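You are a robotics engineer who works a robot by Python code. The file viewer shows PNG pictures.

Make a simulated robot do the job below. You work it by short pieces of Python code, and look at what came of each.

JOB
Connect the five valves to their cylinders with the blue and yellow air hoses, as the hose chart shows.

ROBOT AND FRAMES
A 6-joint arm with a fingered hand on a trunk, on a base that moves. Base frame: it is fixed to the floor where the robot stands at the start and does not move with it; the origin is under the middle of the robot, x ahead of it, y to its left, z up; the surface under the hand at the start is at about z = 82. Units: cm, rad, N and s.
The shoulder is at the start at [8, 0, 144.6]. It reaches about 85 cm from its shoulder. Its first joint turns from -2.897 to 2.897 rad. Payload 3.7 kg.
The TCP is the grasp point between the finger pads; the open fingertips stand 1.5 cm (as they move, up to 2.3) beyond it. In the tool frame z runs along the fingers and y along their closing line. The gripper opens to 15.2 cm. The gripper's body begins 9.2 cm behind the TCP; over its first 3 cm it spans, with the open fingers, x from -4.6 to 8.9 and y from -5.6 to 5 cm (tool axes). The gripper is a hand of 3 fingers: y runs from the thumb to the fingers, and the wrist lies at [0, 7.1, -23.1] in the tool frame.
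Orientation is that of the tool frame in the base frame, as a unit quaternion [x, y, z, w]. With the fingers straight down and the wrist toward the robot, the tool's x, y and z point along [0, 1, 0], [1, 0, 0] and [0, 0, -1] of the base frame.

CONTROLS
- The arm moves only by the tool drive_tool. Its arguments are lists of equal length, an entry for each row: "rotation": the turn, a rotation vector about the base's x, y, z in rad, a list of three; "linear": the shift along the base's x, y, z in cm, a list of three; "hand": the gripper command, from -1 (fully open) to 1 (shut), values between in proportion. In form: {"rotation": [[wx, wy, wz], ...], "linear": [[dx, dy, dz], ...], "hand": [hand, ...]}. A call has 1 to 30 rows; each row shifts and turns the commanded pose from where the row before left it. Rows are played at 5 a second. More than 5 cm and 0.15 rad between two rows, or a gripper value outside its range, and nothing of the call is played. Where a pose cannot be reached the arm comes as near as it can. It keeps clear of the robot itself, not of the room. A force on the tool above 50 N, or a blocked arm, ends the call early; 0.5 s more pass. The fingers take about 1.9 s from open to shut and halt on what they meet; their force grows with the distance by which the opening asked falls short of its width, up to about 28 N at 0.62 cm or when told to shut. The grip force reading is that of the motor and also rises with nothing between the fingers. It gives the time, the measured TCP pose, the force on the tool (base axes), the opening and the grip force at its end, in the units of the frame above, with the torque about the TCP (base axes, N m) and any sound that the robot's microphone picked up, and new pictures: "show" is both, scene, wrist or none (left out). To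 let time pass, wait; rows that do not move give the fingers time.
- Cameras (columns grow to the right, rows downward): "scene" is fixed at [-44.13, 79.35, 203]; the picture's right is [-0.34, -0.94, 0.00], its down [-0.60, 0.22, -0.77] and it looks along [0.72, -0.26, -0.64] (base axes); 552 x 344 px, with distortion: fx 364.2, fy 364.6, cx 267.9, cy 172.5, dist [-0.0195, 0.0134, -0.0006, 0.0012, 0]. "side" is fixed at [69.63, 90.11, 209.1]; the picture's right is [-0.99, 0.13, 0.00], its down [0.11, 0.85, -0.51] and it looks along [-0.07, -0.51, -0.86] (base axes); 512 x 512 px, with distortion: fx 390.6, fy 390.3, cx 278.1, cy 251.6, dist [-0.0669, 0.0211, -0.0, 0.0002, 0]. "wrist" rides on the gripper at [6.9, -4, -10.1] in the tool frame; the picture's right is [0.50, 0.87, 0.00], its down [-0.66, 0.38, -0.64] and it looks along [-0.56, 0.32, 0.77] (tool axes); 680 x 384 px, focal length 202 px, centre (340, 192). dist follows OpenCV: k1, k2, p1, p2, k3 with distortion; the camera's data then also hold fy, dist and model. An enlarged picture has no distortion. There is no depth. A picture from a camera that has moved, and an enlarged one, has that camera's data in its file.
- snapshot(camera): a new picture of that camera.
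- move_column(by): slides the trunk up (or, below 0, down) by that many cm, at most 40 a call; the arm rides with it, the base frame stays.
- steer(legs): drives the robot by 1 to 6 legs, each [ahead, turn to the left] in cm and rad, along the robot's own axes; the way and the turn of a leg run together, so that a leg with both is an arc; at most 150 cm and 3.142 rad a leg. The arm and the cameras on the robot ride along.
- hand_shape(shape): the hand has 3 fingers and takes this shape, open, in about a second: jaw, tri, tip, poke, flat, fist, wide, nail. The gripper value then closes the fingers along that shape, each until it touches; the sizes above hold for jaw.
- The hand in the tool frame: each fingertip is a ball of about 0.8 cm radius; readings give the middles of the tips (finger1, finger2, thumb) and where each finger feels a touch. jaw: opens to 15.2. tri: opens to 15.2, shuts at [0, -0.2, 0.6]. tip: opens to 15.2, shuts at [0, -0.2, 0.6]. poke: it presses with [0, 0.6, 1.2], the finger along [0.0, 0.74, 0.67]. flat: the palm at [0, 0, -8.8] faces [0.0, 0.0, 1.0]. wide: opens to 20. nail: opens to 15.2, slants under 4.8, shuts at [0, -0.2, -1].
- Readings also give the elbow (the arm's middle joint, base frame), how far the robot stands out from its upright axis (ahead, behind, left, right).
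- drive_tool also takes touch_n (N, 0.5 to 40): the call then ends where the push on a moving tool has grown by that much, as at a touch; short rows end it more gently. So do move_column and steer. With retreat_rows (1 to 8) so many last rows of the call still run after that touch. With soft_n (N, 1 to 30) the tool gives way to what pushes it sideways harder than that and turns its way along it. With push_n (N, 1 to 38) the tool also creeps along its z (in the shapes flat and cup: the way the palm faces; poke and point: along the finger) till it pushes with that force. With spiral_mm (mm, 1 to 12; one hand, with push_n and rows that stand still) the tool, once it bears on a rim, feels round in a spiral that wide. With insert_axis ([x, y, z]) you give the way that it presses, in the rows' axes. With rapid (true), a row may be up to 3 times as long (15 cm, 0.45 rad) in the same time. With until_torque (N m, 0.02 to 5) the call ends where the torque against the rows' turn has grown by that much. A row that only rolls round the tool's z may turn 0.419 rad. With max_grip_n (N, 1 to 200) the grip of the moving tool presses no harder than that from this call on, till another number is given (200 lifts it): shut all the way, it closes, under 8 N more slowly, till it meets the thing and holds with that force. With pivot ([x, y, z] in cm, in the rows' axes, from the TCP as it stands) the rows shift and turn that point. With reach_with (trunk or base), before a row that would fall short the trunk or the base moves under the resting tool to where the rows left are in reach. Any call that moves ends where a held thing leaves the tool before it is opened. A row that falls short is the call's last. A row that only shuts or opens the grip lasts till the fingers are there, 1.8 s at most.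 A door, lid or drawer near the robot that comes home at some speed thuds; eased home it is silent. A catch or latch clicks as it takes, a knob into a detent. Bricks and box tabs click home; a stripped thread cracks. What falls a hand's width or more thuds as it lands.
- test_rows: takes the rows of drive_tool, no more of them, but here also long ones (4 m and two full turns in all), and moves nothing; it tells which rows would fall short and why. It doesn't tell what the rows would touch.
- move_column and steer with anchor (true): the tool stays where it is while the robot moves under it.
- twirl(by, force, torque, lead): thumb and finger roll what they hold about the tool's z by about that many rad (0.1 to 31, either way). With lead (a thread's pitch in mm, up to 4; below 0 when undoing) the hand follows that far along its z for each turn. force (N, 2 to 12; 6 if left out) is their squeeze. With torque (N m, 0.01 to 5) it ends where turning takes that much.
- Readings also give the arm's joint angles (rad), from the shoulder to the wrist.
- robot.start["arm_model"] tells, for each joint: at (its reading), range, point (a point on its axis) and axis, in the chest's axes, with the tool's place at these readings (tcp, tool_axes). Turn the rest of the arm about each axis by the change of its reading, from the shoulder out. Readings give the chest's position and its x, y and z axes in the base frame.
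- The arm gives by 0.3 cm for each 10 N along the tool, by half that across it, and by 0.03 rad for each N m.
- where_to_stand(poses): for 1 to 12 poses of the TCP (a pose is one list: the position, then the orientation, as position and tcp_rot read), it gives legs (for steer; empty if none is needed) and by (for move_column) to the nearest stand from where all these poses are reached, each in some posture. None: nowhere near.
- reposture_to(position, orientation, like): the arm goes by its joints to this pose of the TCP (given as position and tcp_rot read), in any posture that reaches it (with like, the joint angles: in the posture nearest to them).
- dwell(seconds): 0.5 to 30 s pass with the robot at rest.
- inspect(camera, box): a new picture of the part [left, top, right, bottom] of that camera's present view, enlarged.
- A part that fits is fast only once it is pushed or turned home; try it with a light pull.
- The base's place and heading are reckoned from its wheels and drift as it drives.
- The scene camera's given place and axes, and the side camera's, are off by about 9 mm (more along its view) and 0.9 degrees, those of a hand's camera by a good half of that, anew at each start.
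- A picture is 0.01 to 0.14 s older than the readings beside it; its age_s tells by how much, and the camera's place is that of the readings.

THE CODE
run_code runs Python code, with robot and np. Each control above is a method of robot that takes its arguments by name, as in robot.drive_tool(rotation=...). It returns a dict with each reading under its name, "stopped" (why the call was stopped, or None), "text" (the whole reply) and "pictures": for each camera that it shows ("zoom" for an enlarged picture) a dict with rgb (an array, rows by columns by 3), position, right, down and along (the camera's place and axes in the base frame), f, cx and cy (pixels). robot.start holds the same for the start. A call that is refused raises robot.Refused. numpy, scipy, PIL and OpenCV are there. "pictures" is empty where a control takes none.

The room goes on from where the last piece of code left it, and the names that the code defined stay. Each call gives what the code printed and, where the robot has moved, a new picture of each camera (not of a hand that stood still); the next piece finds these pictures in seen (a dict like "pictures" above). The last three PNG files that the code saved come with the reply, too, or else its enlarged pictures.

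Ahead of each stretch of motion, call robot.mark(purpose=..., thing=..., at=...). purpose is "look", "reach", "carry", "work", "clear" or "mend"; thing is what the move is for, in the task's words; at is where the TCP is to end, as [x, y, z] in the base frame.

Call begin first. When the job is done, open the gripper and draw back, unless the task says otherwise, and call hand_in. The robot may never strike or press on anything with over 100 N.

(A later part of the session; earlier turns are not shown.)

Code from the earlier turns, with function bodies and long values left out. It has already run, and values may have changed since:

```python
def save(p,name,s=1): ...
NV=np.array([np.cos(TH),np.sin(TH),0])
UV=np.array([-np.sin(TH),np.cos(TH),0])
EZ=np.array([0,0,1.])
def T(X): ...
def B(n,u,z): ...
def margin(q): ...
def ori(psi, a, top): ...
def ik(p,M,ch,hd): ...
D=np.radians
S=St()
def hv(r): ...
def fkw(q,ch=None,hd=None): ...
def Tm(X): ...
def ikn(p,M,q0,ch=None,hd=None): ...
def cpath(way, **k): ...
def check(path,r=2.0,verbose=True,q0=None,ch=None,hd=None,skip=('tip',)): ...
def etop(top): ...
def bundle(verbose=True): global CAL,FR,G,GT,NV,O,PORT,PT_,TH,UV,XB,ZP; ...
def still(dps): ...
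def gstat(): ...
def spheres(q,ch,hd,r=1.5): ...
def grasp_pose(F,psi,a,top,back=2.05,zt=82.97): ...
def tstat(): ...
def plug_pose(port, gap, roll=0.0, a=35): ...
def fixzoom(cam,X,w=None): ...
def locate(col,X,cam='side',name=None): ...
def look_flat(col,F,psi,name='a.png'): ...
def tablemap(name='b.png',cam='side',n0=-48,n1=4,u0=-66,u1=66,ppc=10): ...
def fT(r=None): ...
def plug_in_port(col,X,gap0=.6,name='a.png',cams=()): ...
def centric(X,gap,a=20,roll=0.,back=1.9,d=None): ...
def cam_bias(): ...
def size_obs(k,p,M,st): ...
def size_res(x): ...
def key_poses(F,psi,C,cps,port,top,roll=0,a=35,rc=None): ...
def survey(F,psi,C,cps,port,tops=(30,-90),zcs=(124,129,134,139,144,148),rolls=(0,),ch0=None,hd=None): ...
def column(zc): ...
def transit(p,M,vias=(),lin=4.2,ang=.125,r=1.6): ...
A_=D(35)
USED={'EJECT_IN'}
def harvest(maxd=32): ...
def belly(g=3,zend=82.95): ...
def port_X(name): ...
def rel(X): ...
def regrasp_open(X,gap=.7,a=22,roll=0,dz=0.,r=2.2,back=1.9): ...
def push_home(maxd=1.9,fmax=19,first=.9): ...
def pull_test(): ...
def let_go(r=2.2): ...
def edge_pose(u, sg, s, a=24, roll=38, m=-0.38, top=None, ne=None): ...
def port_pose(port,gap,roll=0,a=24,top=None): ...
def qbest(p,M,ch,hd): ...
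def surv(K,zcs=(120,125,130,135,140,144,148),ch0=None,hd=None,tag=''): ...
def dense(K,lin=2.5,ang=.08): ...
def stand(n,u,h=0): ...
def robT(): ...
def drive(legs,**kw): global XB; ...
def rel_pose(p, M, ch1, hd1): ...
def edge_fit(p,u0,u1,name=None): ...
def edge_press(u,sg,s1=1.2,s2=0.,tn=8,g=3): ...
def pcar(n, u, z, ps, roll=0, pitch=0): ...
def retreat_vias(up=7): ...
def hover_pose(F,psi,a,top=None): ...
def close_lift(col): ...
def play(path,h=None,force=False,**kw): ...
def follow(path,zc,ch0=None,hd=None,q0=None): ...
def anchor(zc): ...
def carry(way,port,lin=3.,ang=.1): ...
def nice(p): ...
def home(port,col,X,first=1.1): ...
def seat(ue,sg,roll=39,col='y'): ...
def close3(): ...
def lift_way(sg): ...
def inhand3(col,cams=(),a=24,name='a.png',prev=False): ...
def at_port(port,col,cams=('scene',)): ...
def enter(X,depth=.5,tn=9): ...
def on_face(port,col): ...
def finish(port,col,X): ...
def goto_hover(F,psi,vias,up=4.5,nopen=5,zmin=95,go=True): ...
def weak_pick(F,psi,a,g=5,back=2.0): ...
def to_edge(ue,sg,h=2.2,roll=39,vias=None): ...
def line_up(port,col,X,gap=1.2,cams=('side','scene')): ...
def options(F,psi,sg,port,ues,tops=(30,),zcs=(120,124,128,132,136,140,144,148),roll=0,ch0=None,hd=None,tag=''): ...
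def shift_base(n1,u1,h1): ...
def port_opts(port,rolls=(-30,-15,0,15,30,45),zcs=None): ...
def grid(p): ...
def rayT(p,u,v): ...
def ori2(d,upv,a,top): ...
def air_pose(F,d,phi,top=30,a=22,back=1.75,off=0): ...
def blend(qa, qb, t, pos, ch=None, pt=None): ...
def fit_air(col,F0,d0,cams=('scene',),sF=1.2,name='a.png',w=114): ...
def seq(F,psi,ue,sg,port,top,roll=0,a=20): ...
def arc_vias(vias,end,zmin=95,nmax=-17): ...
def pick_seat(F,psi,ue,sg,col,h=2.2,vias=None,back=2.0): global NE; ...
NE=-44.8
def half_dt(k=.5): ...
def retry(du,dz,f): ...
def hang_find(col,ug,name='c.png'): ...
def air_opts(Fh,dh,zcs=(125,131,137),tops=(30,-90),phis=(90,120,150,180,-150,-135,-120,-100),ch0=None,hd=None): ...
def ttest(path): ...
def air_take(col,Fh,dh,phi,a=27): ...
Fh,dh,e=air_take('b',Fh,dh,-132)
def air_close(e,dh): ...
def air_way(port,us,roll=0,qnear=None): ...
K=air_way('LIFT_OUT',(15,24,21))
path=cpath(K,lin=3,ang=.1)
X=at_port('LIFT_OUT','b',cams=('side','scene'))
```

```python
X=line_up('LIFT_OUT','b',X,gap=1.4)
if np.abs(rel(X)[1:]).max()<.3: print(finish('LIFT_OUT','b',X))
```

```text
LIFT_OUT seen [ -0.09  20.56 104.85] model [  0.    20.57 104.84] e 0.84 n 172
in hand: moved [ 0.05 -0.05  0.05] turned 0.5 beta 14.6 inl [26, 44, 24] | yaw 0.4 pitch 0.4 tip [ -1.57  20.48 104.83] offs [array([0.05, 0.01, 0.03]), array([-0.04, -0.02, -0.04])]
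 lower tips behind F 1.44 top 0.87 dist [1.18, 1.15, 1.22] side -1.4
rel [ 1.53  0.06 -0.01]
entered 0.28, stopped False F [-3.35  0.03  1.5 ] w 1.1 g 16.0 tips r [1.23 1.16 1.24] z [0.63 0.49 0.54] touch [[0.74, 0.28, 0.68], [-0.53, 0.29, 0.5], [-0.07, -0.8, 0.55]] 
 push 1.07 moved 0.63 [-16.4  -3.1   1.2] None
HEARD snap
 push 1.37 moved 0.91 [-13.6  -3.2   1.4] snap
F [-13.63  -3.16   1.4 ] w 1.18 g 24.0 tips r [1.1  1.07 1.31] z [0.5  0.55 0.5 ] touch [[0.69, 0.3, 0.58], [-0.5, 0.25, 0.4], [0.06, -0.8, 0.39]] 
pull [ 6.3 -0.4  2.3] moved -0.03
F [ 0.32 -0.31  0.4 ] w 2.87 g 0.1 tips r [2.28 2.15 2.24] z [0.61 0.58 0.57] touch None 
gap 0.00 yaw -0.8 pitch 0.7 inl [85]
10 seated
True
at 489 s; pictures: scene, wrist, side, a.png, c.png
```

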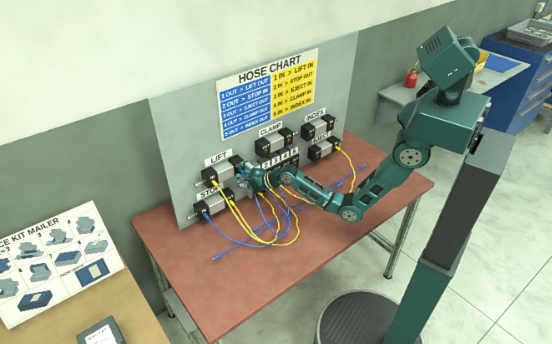

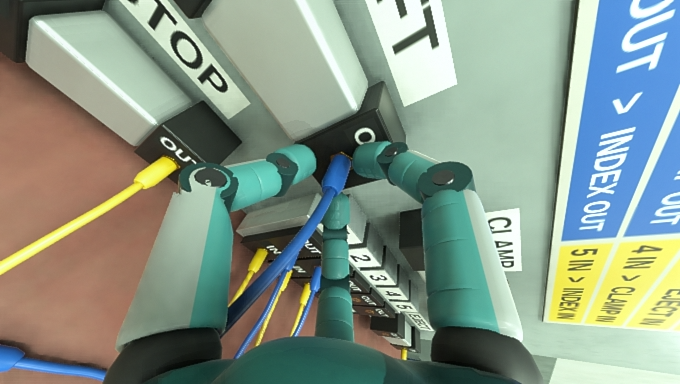

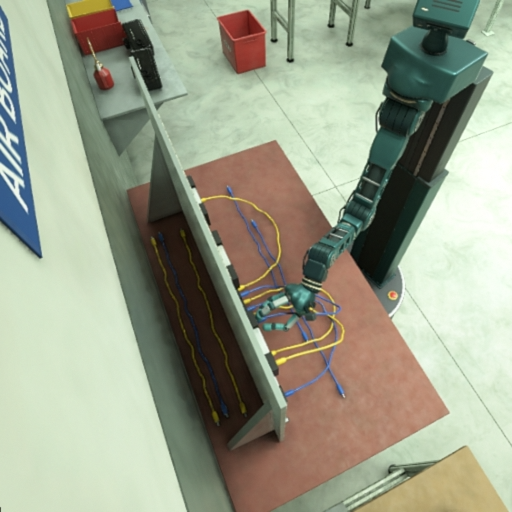

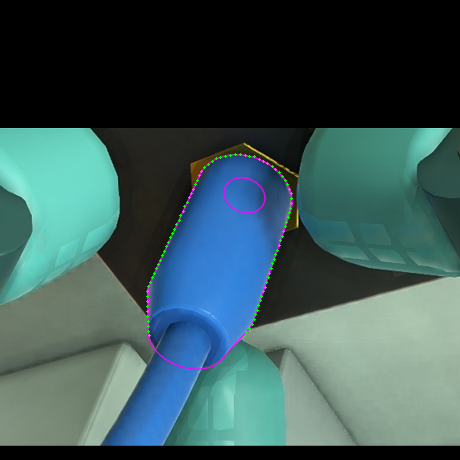

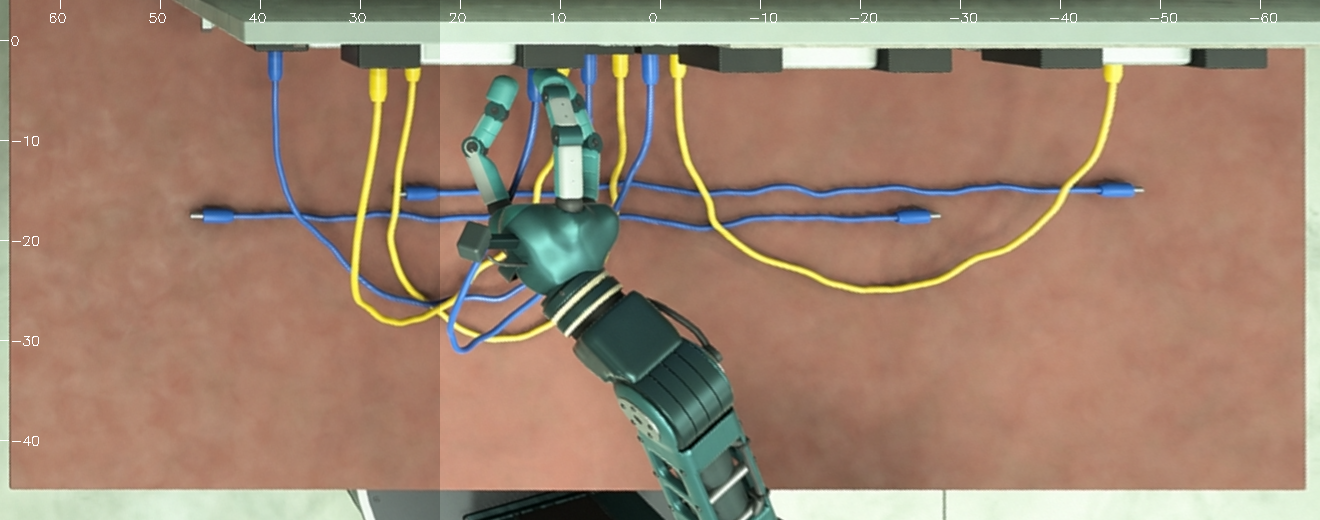

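```python
import inspect as _i, types, time
print(A_,NE,USED)
tablemap('b.png')
sn=robot.snapshot(camera='scene');sd=robot.snapshot(camera='side')
from PIL import Image
Image.fromarray(sn['pictures']['scene']['rgb']).resize((1104,688),Image.LANCZOS).save('a.png')
Image.fromarray(sd['pictures']['side']['rgb']).resize((1024,1024),Image.LANCZOS).save('c.png')
```

```text
0.6108652381980153 -44.917865676191795 {'2O', 'EJECT_IN', '1O', '1I', '3I', 'STOP_IN', 'LIFT_OUT', 'STOP_OUT', '2I', 'LIFT_IN'}
at 489 s; pictures: b.png, a.png, c.png
```

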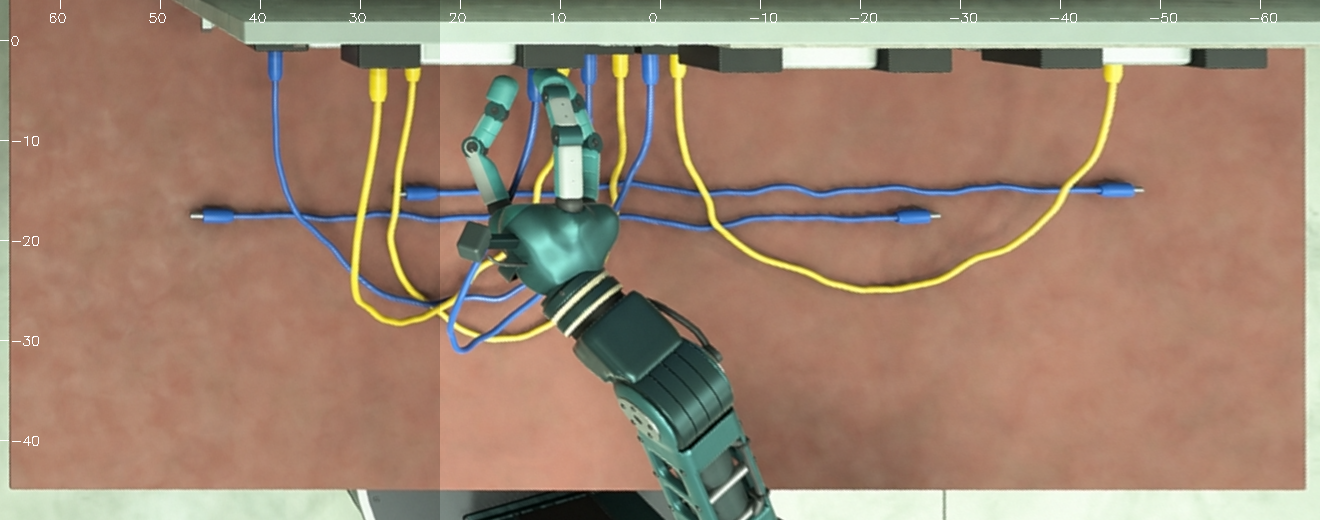

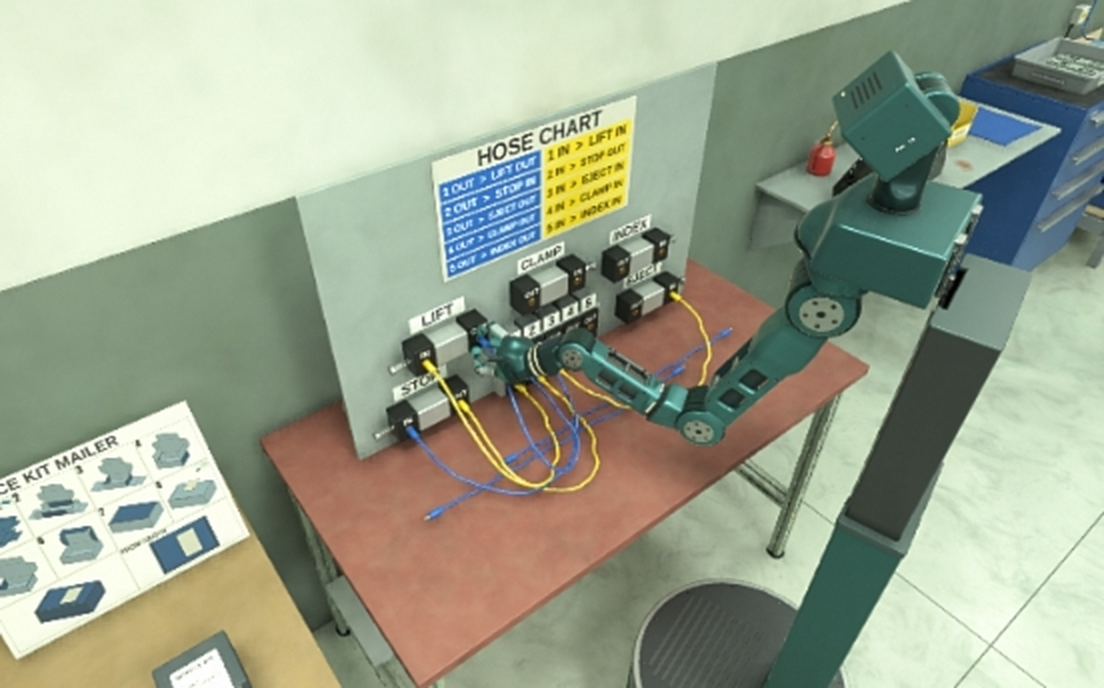

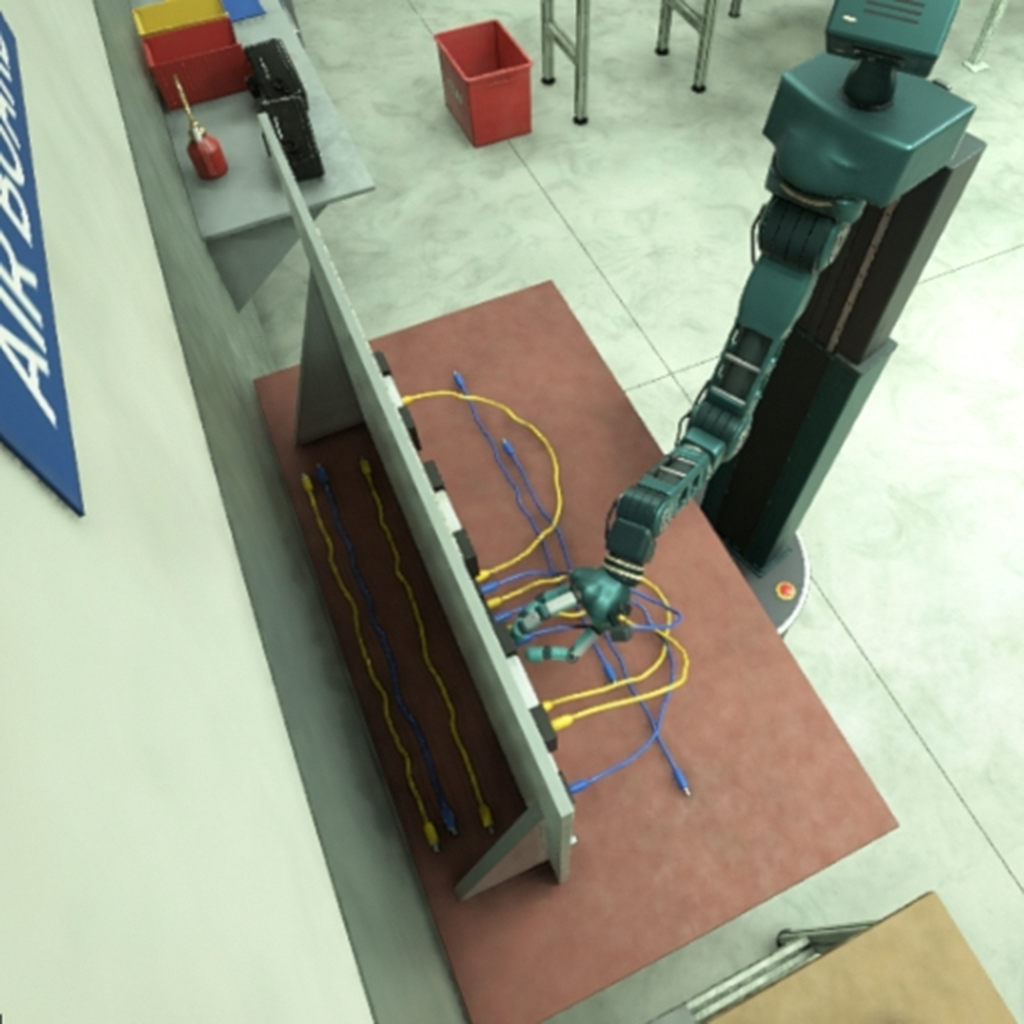

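```python
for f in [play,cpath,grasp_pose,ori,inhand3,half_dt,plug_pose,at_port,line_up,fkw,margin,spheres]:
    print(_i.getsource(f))
F2,psi2,im2=locate('b',B(-17.5,-25.5,82.7));F1,psi1,im1=locate('b',B(-14.8,-45.5,82.7))
save(np.hstack([im2,im1]),'a.png')
for port in('3O','EJECT_OUT'):
    options(F2,psi2,-1,port,(-40,-48,-56),tag='here')
print(robT(),S.q)
print(robot.start['arm_model'])
```

```text
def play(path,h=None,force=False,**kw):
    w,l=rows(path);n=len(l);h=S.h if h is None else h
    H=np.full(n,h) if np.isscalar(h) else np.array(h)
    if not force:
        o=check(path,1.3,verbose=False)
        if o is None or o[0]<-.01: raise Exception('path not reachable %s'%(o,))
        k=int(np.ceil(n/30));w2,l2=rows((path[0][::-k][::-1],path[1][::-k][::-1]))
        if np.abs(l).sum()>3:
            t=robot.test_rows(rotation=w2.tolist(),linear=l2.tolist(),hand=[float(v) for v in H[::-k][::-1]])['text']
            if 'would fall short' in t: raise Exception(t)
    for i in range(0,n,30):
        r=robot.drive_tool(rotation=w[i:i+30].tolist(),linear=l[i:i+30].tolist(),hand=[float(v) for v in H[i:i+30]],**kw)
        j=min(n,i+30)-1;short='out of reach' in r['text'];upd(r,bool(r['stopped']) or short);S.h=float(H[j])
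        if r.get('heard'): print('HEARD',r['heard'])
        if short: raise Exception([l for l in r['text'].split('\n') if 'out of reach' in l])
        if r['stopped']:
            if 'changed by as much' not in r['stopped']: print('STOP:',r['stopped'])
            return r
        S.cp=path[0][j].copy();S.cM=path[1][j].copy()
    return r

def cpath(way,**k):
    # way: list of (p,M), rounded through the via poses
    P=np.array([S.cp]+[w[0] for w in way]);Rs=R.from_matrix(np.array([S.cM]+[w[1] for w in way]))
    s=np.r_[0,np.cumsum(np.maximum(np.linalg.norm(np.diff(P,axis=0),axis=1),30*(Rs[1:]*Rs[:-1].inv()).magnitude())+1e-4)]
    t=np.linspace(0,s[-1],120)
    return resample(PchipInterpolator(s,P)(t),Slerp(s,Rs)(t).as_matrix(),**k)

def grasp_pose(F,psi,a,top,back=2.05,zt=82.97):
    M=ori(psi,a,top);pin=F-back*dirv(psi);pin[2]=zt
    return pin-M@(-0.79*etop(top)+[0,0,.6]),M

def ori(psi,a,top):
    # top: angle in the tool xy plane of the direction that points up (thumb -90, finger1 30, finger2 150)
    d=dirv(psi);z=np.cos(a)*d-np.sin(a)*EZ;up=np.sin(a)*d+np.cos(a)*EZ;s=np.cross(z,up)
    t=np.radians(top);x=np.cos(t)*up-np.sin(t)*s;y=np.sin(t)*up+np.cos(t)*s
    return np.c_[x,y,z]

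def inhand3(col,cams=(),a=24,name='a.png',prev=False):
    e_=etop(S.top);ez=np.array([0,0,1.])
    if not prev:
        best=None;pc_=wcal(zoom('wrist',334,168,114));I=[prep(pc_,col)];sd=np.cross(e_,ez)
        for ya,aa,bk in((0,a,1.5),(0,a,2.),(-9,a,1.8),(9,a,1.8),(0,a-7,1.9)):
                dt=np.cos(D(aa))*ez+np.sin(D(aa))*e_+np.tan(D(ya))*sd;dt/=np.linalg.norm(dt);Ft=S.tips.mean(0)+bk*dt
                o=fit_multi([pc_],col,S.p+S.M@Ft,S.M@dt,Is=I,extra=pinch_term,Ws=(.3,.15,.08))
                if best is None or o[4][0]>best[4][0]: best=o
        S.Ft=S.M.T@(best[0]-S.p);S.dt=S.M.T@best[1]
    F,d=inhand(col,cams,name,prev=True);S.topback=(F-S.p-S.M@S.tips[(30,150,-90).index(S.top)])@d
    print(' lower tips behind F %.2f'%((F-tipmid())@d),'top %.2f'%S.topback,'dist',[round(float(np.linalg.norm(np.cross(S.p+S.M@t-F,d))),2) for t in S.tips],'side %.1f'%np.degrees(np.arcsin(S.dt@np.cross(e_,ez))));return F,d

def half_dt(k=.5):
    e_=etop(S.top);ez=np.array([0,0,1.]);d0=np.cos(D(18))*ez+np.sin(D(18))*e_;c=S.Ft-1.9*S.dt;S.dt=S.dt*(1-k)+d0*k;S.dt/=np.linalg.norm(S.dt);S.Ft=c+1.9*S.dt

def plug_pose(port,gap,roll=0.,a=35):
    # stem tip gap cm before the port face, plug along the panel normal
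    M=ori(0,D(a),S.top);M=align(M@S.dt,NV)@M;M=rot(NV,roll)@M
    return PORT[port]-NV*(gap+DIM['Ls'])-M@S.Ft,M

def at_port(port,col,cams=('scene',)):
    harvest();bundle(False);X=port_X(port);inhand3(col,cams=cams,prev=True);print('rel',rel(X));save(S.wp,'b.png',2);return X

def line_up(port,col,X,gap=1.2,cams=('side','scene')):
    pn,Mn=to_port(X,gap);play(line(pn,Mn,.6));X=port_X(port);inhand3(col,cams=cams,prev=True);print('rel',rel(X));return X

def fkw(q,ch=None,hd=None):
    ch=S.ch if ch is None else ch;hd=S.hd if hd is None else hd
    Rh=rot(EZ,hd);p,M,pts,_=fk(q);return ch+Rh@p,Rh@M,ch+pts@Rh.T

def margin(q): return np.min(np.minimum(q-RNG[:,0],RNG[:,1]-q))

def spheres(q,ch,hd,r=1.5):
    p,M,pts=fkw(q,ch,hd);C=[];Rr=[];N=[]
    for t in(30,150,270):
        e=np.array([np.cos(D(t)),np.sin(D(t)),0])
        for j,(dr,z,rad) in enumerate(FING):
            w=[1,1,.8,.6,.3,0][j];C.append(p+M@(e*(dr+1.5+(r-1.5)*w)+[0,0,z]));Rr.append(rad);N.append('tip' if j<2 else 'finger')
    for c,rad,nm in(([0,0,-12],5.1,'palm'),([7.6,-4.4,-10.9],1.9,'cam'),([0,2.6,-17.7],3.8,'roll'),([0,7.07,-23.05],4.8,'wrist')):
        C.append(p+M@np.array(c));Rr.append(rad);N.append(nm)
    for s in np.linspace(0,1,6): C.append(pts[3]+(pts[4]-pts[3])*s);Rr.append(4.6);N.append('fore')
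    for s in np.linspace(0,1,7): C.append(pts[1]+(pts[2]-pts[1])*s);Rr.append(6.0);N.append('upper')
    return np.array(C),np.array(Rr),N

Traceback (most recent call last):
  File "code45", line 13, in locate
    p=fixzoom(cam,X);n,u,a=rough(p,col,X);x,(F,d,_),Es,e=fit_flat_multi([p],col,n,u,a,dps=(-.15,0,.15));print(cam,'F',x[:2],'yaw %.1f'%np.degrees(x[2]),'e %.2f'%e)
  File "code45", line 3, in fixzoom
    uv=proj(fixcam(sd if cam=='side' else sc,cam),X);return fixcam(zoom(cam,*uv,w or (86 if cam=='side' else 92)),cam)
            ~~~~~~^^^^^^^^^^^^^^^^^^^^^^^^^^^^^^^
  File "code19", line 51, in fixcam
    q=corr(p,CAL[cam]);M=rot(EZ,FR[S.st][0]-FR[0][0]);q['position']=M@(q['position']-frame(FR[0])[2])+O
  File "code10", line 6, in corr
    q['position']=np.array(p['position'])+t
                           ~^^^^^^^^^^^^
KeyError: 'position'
at 489 s; pictures: none, as the robot has not moved
```

```python
sd=sd['pictures']['side']
import dis
use={}
for k_,v_ in list(globals().items()):
    if isinstance(v_,types.FunctionType) and v_.__module__==T.__module__:
        def gl(co):
            s={i.argval for i in dis.get_instructions(co) if i.opname=='LOAD_GLOBAL'}
            for c in co.co_consts:
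                if hasattr(c,'co_code'): s|=gl(c)
            return s
        for nme in gl(v_.__code__):
            if nme in globals() and not callable(globals()[nme]) and not isinstance(globals()[nme],types.ModuleType): use.setdefault(nme,[]).append(k_)
print(sorted(use))
Fb2,psib2,im2=locate('b',B(-17.5,-25.5,82.7));Fb1,psib1,im1=locate('b',B(-14.8,-45.5,82.7))
save(np.hstack([im2,im1]),'a.png')
for port in('3O','EJECT_OUT'):
    options(Fb2,psib2,-1,port,(-40,-48,-56),tag='here')
print(robT(),S.q)
print(robot.start['arm_model'])
```

```text
['ANG', 'AT', 'AX', 'AZ', 'A_', 'BOX', 'CAL', 'CYL', 'DIM', 'EXTRA', 'EZ', 'FING', 'FOBS', 'FR', 'G', 'GT', 'HD0', 'JI', 'KEEP', 'L1', 'L2', 'NE', 'NV', 'O', 'POBS', 'PORT', 'PT', 'PT_', 'RH', 'RNG', 'RT0', 'RZ', 'Rt0', 'S', 'SH', 'SIZE', 'TCP0', 'TH', 'USED', 'UV', 'WT', 'XB', 'Z', 'ZP', 'a1', 'a2', 'keys', 'obs', 'pe', 'pfT', 'pobs', 'robot', 'sc', 'scC', 'sd', 'sdC', 'tiles', 'tipsf']
side F [-17.43 -26.35] yaw -86.1 e 0.46
side F [-14.84 -46.56] yaw -88.7 e 0.51
here 3O top 30 ue -40 
here 3O top 30 ue -48  120:0.08(-1.5) 124:0.20(-1.4) 128:0.32(-1.3) 132:0.36(-1.2) 136:0.35(-1.0)
here 3O top 30 ue -56  120:0.13(-1.5) 124:0.24(-1.4) 128:0.36(-1.3) 132:0.50(-1.2) 136:0.48(-1.0) 140:0.39(-0.9)
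here EJECT_OUT top 30 ue -40  120:0.07(-1.7) 124:0.16(-1.6) 128:0.13(-1.6) 132:0.14(-1.5)
here EJECT_OUT top 30 ue -48  120:0.17(-1.7) 124:0.28(-1.6) 128:0.36(-1.6) 132:0.38(-1.5) 136:0.40(-1.4)
here EJECT_OUT top 30 ue -56  120:0.21(-1.7) 124:0.28(-1.6) 128:0.36(-1.6) 132:0.44(-1.5) 136:0.53(-1.4) 140:0.39(-1.3)
(np.float64(-64.42772374815186), np.float64(-8.045401438356846), np.float64(15.48119353082945)) [-0.27  0.31  1.71  0.19 -0.99  1.12]
{'at': [0.10123, 0.87301, 0.0, 0.44227, -0.07191, -2.0101, -0.10838], 'range': [[-2.86234, 2.86234], [-1.15192, 2.16421], [0.0, 0.0], [0.03491, 2.56563], [-2.86234, 2.86234], [-2.00713, 0.95993], [-3.00197, 3.00197]], 'point': [[7.99, 0.0, 9.83], [7.99, 0.0, 0.01], [15.8, -0.79, -6.57], [36.26, -2.87, -19.23], [43.44, -3.6, -24.74], [60.57, -5.34, -29.24], [56.07, -5.34, -34.6]], 'axis': [[0.0, 0.0, -1.0], [-0.1011, -0.9949, 0.0], [0.0, 0.0, 0.0], [-0.1011, -0.9949, 0.0], [0.9626, -0.0978, -0.2526], [-0.0828, -0.9941, 0.0694], [-0.6428, 0.0, -0.7661]], 'slides': [False, False, False, False, False, False, False], 'tcp': [53.5, -5.34, -52.29], 'tool_axes': [[0.0, 1.0, 0.0], [1.0, 0.0, 0.0], [0.0, 0.0, -1.0]]}
at 489 s; pictures: a.png
```

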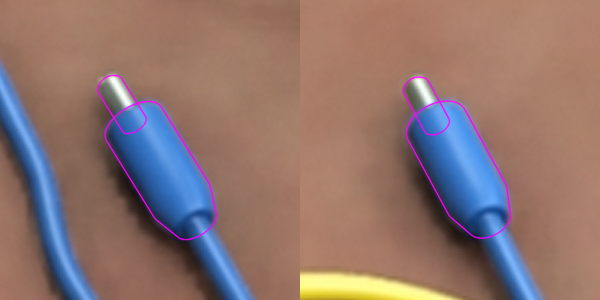

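```python
options(Fb2,psib2,-1,'3O',(-50,-53),zcs=(S.ch[2],))
rv=[(S.cp-3*NV+2.5*EZ,S.cM),(S.cp-8*NV+7*EZ-3*UV,S.cM)]
goto_hover(Fb2,psib2,rv,zmin=104,go=False)
Ft_,dt_=S.Ft.copy(),S.dt.copy()
for (n,u,z,ya,ro,pi) in [(-41,-58,100,-85,20,0),(-39,-60,125,-75,10,-15),(-37,-56,148,-65,0,-30),(-37,-56,148,-65,0,0),(-37,-56,152,-65,0,-45),(-36,-42,130,-50,0,-15),(-30,-20,108,-25,0,0)]:
    p_,M_=pcar(n,u,z,ya,ro,pi);qs=ik(p_,M_,S.ch,S.hd);print((n,u,z,ya,ro,pi),[(q.round(2).tolist(),round(margin(q),2)) for q in qs if margin(q)>-.2])
port_opts('3O',rolls=(-15,0,15),zcs=(S.ch[2],));port_opts('EJECT_OUT',rolls=(-15,0,15),zcs=(S.ch[2],))
print(ikn(*edge_pose(-52,-1,0),S.q))
```

```text
3O top 30 ue -50  137:0.39(-1.0)
 3O top 30 ue -53  137:0.44(-1.0)
rows 20 joint margin 0.21 max step 0.17 clear (3.7, 'finger', 'table', 19) end q [ 0.3   0.09  1.58 -0.47 -1.02  2.33]
  low 86.7 n max -3.4
[[-3.0, 21.0, 106.0], [-8.0, 19.0, 110.0], [-12.0, 14.0, 110.0], [-13.0, 7.0, 107.0], [-15.0, 1.0, 105.0], [-17.0, -5.0, 104.0], [-17.0, -10.0, 103.0], [-17.0, -16.0, 99.0], [-17.0, -22.0, 94.0], [-17.0, -24.0, 88.0]] [(0.21, 0.17, array([-0.27,  0.31,  1.71,  0.19, -0.99,  1.12]), array([ 0.3 ,  0.09,  1.58, -0.47, -1.02,  2.33]))]
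(-41, -58, 100, -85, 20, 0) [([1.69, 0.01, 1.82, 0.98, -0.93, 0.6], np.float64(0.75)), ([1.69, 0.01, 1.82, -2.16, 0.93, -2.54], np.float64(0.03))]
(-39, -60, 125, -75, 10, -15) [([1.73, 0.37, 2.2, 0.86, -1.41, 0.84], np.float64(0.36))]
(-37, -56, 148, -65, 0, -30) [([1.73, 0.88, 2.32, 0.94, -1.72, 1.03], np.float64(0.25))]
(-37, -56, 148, -65, 0, 0) [([1.71, 1.28, 2.05, 1.14, -2.19, 1.53], np.float64(-0.18))]
(-37, -56, 152, -65, 0, -45) [([1.71, 0.81, 2.27, 0.92, -1.44, 0.79], np.float64(0.29))]
(-36, -42, 130, -50, 0, -15) [([1.84, 0.39, 2.7, 1.33, -1.88, 1.09], np.float64(-0.13))]
(-30, -20, 108, -25, 0, 0) [([1.53, -0.49, 2.66, 1.11, -1.84, 0.29], np.float64(-0.09))]
roll -15: | 137 m0.86 e1.5 w-0.9 c2.5 
roll 0: | 137 m0.91 e1.4 w-0.9 c2.5 
roll 15: | 137 m1.00 e1.4 w-0.9 c2.5 
roll -15: | 137 m0.71 e1.0 w-1.2 c2.5 
roll 0: | 137 m0.61 e0.7 w-1.3 c2.5 
roll 15: | 137 far 
[ 1.88  0.    1.13  1.7  -1.   -0.09]
at 489 s; pictures: none, as the robot has not moved
```

```python
S.thing='blue hose plug'
goto_hover(Fb2,psib2,rv,zmin=104,nopen=7,go=True)
Fb2,psib2=look_flat('b',Fb2,psib2)
save(S.wp,'b.png',2)
```

```text
rows 20 joint margin 0.21 max step 0.17 clear (3.7, 'finger', 'table', 19) end q [ 0.3   0.09  1.58 -0.47 -1.02  2.33]
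  low 86.7 n max -3.4
T [-16.57 -23.67  86.79] err [0.24 0.02 0.13] 0.003 F [-0.03 -0.1  -0.5 ] q [ 0.31  0.1   1.58 -0.47 -1.02  2.33] zc 137.29 tips r [1.57 1.71 1.65] z [0.56 0.54 0.69] grip 0.0 
flat [-17.24 -26.4 ] yaw -86.7 shift [ 0.19 -0.05] inl 66 e 0.64
at 493 s; pictures: scene, wrist, side, a.png, b.png
```

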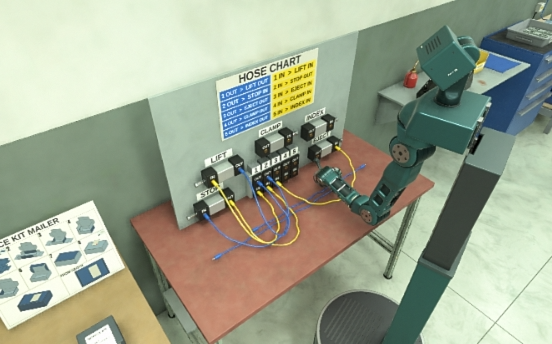

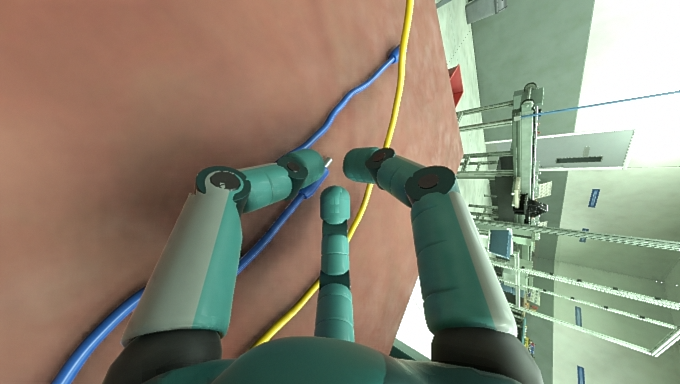

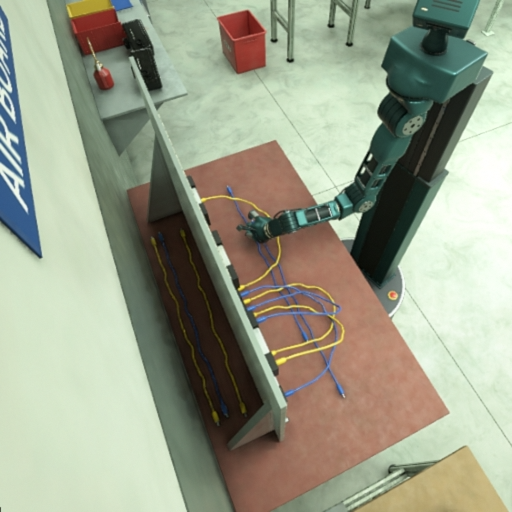

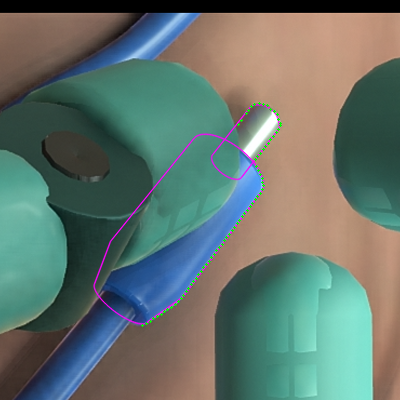

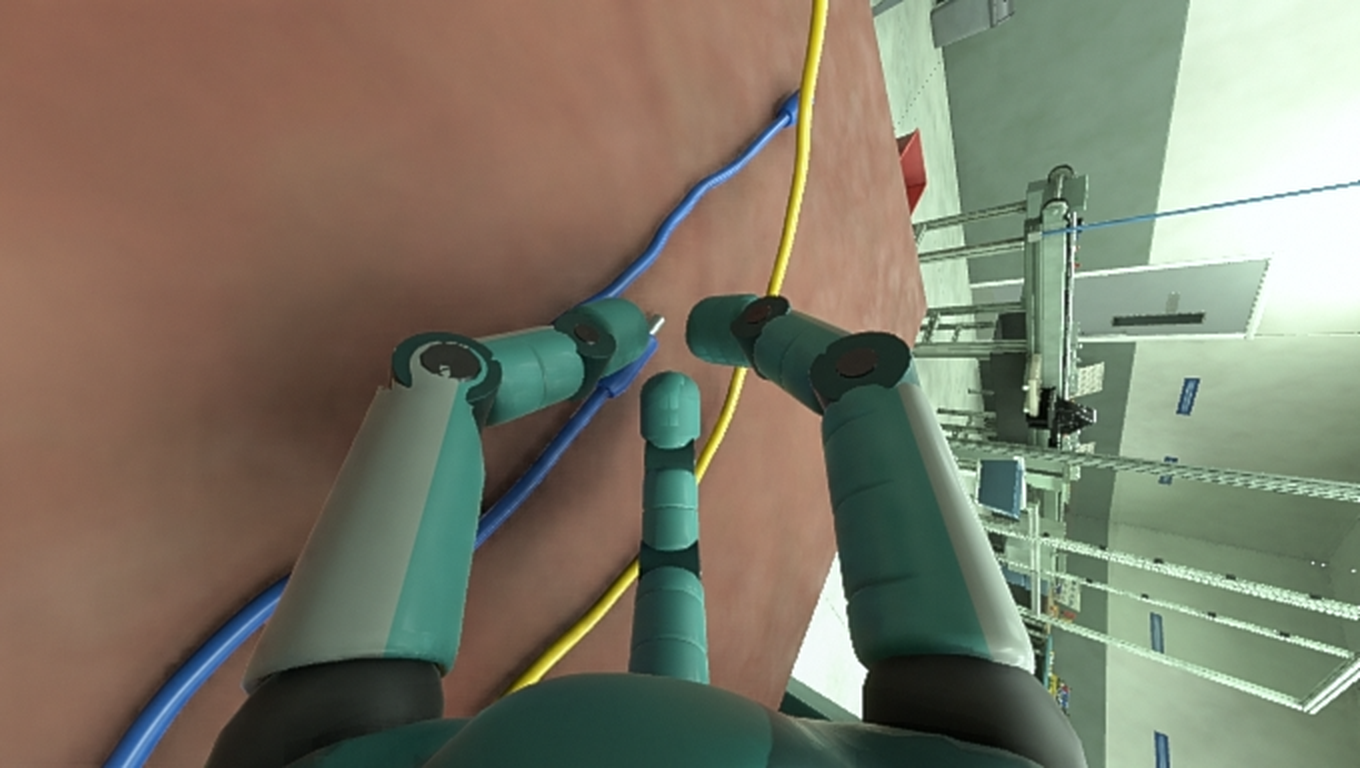

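```python
ok=pick_seat(Fb2,psib2,-52,-1,'b',h=2.6);print(ok)
```

```text
pinch: tips z [82.85 82.86] F [-0.69 -0.2   0.  ] w 1.44 g 2.3 tips r [1.08 1.43 1.52] z [0.36 0.6  0.6 ] touch [None, [-1.03, 0.1, 0.69], [-0.48, -1.07, 0.81]] 
rows 28 joint margin 0.64 max step 0.18 clear (0.8, 'finger', 'table', 22) end q [ 1.92 -0.02  1.22  1.65 -1.04 -0.01]
F [-0.22 -0.67  0.4 ] w 1.4 g 3.3 tips r [1.08 1.56 1.43] z [0.36 0.71 0.52] touch [None, [-1.17, 0.15, 0.81], [-0.51, -1.01, 0.56]] 
edge n -45.13 at u -59.9 slope -0.015 pts 54 -63.8 -55.2
NE -45.08501348841311
sunk, stopped False s 0.05 side 0.10
F [-0.76 -0.39  2.5 ] w 1.89 g 0.1 tips r [1.37 1.76 1.64] z [0.56 0.59 0.52] touch [[0.54, 0.36, 0.76], None, [-0.08, -0.96, 0.22]] 
 tips [[-46.33, -52.56, 83.51], [-46.23, -51.68, 80.97], [-43.97, -51.66, 82.96]] touch [[-45.88, -52.44, 82.92], [-44.68, -51.47, 82.77]]
True
at 505 s; pictures: scene, wrist, side, c.png, b.png
```

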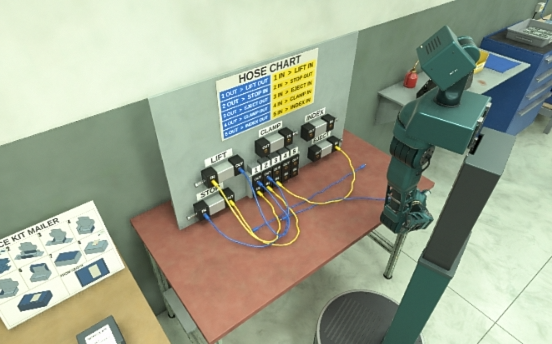

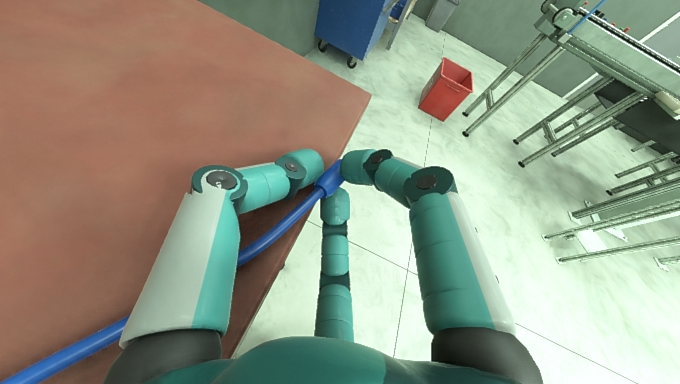

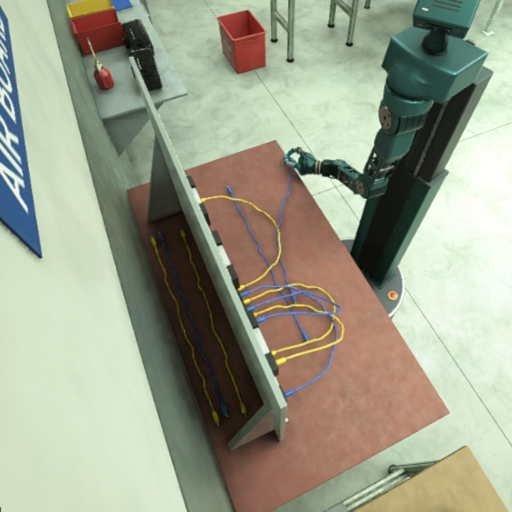

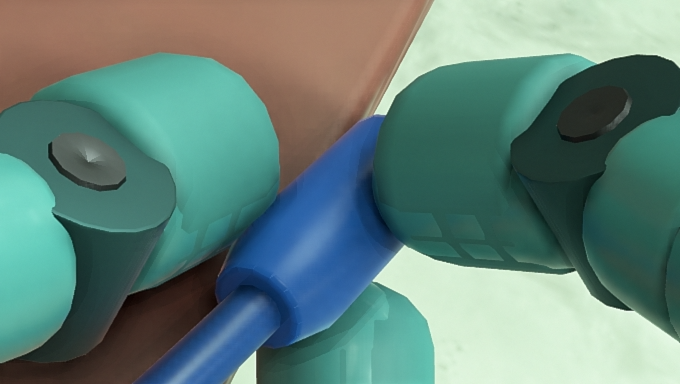

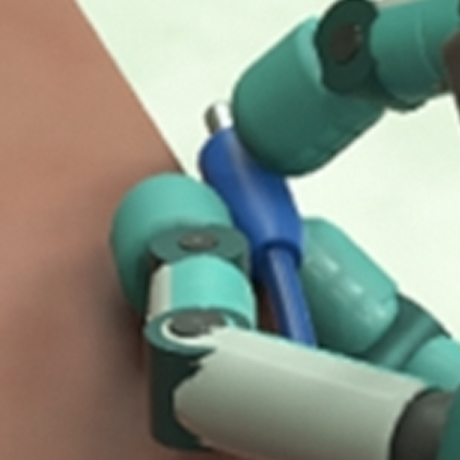

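```python
play(still([.05*S.up-.04*NV]*2+[0*EZ]*2),hv(1.0),max_grip_n=16);gstat()
inhand3('b',cams=('side',));tablemap('b.png')
def bestori(n,u,z,qref,yaws,pitches=(-45,-30,-15,0,15),rolls=(-20,0,20)):
    out=[]
    for ya in yaws:
        for pi in pitches:
            for ro in rolls:
                q=ikn(*pcar(n,u,z,ya,ro,pi),qref)
                if q is not None: out.append((min(margin(q),.35,3*(.33+np.sin(q[1])*np.cos(q[0])))-.06*np.abs(q-qref).sum(),ya,ro,pi,q))
    return max(out,key=lambda o:o[0])
q_=S.q
for (n,u,z,yaws) in [(-44,-62,98,(-90,-80)),(-42,-66,124,(-90,-80,-70)),(-32,-62,149,(-80,-70,-60)),(-26,-47,128,(-70,-55,-40,-25)),(-22,-32,106,(-40,-25,-10,0)),(-12,-27,93,(-10,0))]:
    o=bestori(n,u,z,q_,yaws);q_=o[4];print((n,u,z),o[1:4],q_.round(2),round(margin(q_),2))
print(ikn(*plug_pose('EJECT_OUT',2.2,0,24),q_));port_opts('EJECT_OUT',rolls=(-15,0),zcs=(S.ch[2],))
```

```text
F [-0.07  0.44 -0.6 ] w 1.69 g 12.4 tips r [1.22 1.16 1.5 ] z [0.54 0.56 0.5 ] touch [[0.61, 0.31, 0.7], [-0.62, 0.19, 0.51], [-0.1, -1.03, 0.18]] 
in hand: moved [ 0.01 -0.01 -0.02] turned 0.6 beta 25.7 inl [25, 22] | yaw -98.8 pitch -8.4 tip [-45.95 -54.73  82.29] offs [array([ 0.01,  0.11, -0.1 ])]
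 lower tips behind F 1.87 top 1.13 dist [1.24, 1.19, 1.25] side -12.0
(-44, -62, 98) (-90, 20, -30) [ 1.87  0.18  1.17  1.64 -1.01 -0.6 ] 0.99
(-42, -66, 124) (-70, 20, -45) [ 1.95  0.53  1.4   1.6  -1.42 -0.24] 0.59
(-32, -62, 149) (-60, 20, -45) [ 1.78  0.93  1.69  1.5  -1.43  0.45] 0.57
(-26, -47, 128) (-40, 20, -45) [ 1.67  0.38  1.82  1.71 -1.61  0.05] 0.39
(-22, -32, 106) (-40, 20, -30) [ 1.45 -0.16  1.86  1.49 -1.47 -0.24] 0.54
(-12, -27, 93) (-10, -20, -15) [ 1.08  0.01  1.67  0.82 -1.38 -0.36] 0.63
[ 1.02  0.52  0.89  0.92 -1.59 -0.34]
roll -15: | 137 m0.45 e0.9 w-1.4 c2.2 
roll 0: | 137 m0.39 e0.4 w-1.4 c2.2
at 507 s; pictures: scene, wrist, side, a.png, b.png
```

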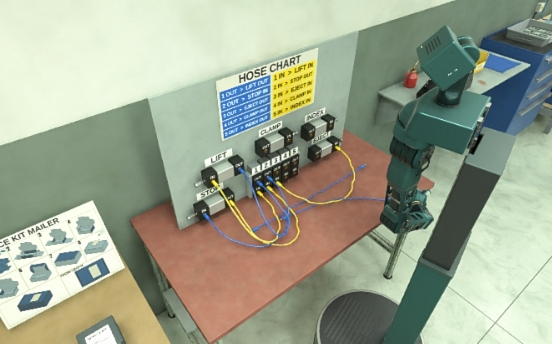

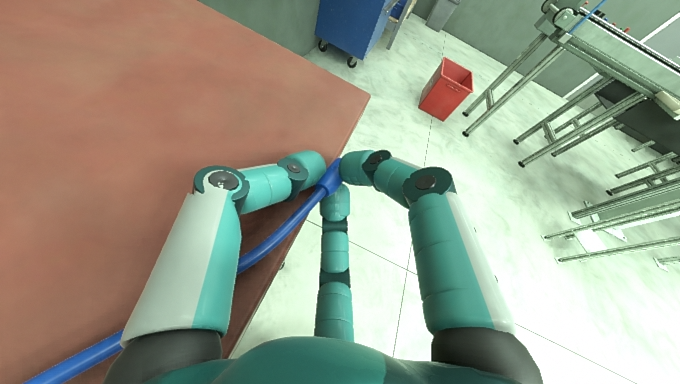

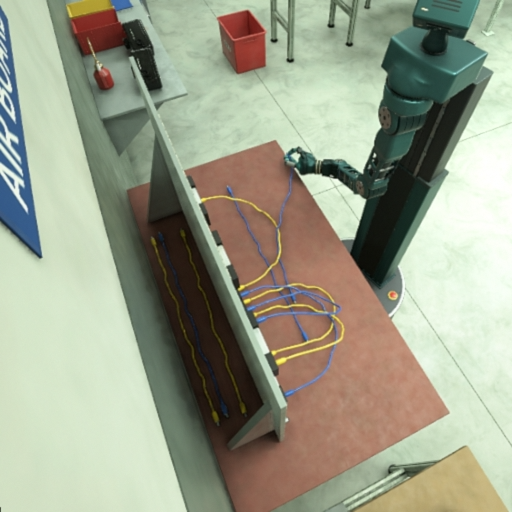

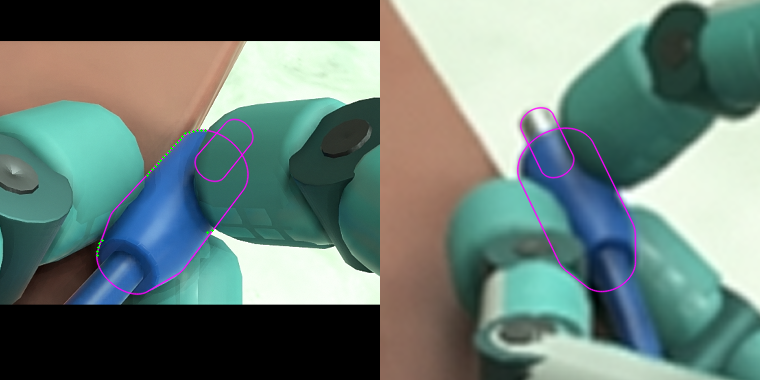

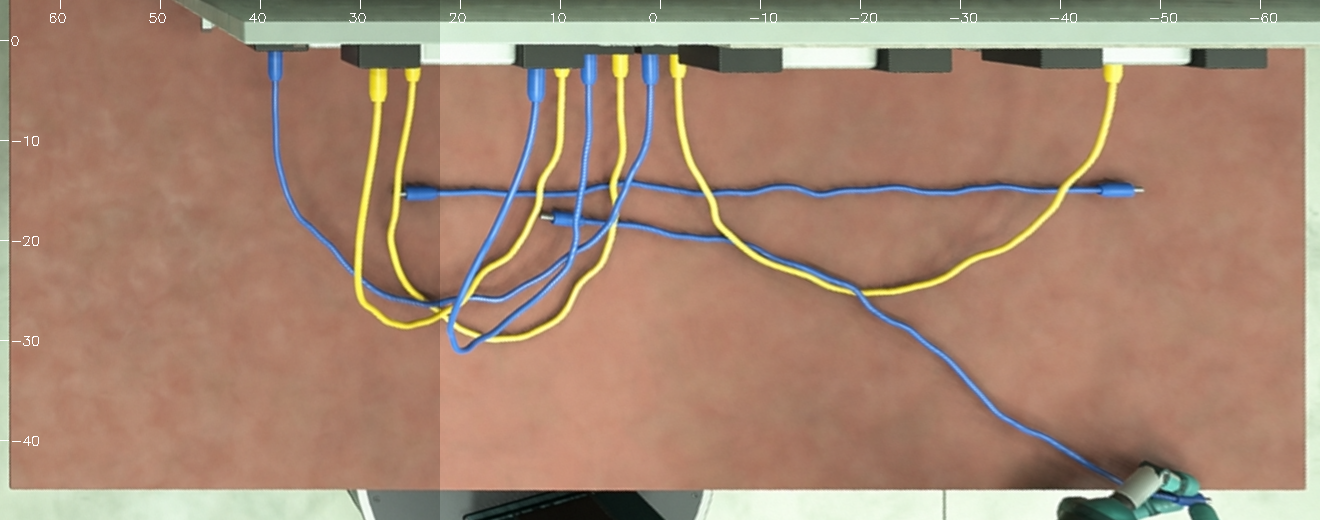

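```python
way=lift_way(-1)+[pcar(-44,-62,98,-90,20,-15),pcar(-42,-66,124,-75,20,-35),pcar(-32,-62,151,-60,15,-45)]
path=cpath(way,lin=3.,ang=.1);o=check(path,1.4);print(follow(path,S.ch[2],q0=S.q)[0][:2])
robot.mark(purpose='carry',thing='blue hose, drawn out from under the others',at=way[-1][0].tolist())
play(path);gstat();tablemap('b.png')
X_=B(-33,-52,90);save(fixzoom('scene',X_,200),'a.png',1.5);save(fixzoom('side',X_,160),'c.png',1.5)
```

```text
rows 27 joint margin 0.55 max step 0.10 clear (2.1, 'palm', 'table', 0) end q [ 1.77  0.98  1.73  1.41 -1.46  0.51]
(0.39, 0.1)
F [ 0.   -0.32  0.1 ] w 1.7 g 16.1 tips r [1.11 1.16 1.5 ] z [0.45 0.56 0.5 ] touch [[0.52, 0.36, 0.64], [-0.58, 0.21, 0.47], [-0.08, -0.89, 0.29]]
at 514 s; pictures: scene, wrist, side, b.png, a.png, c.png
```

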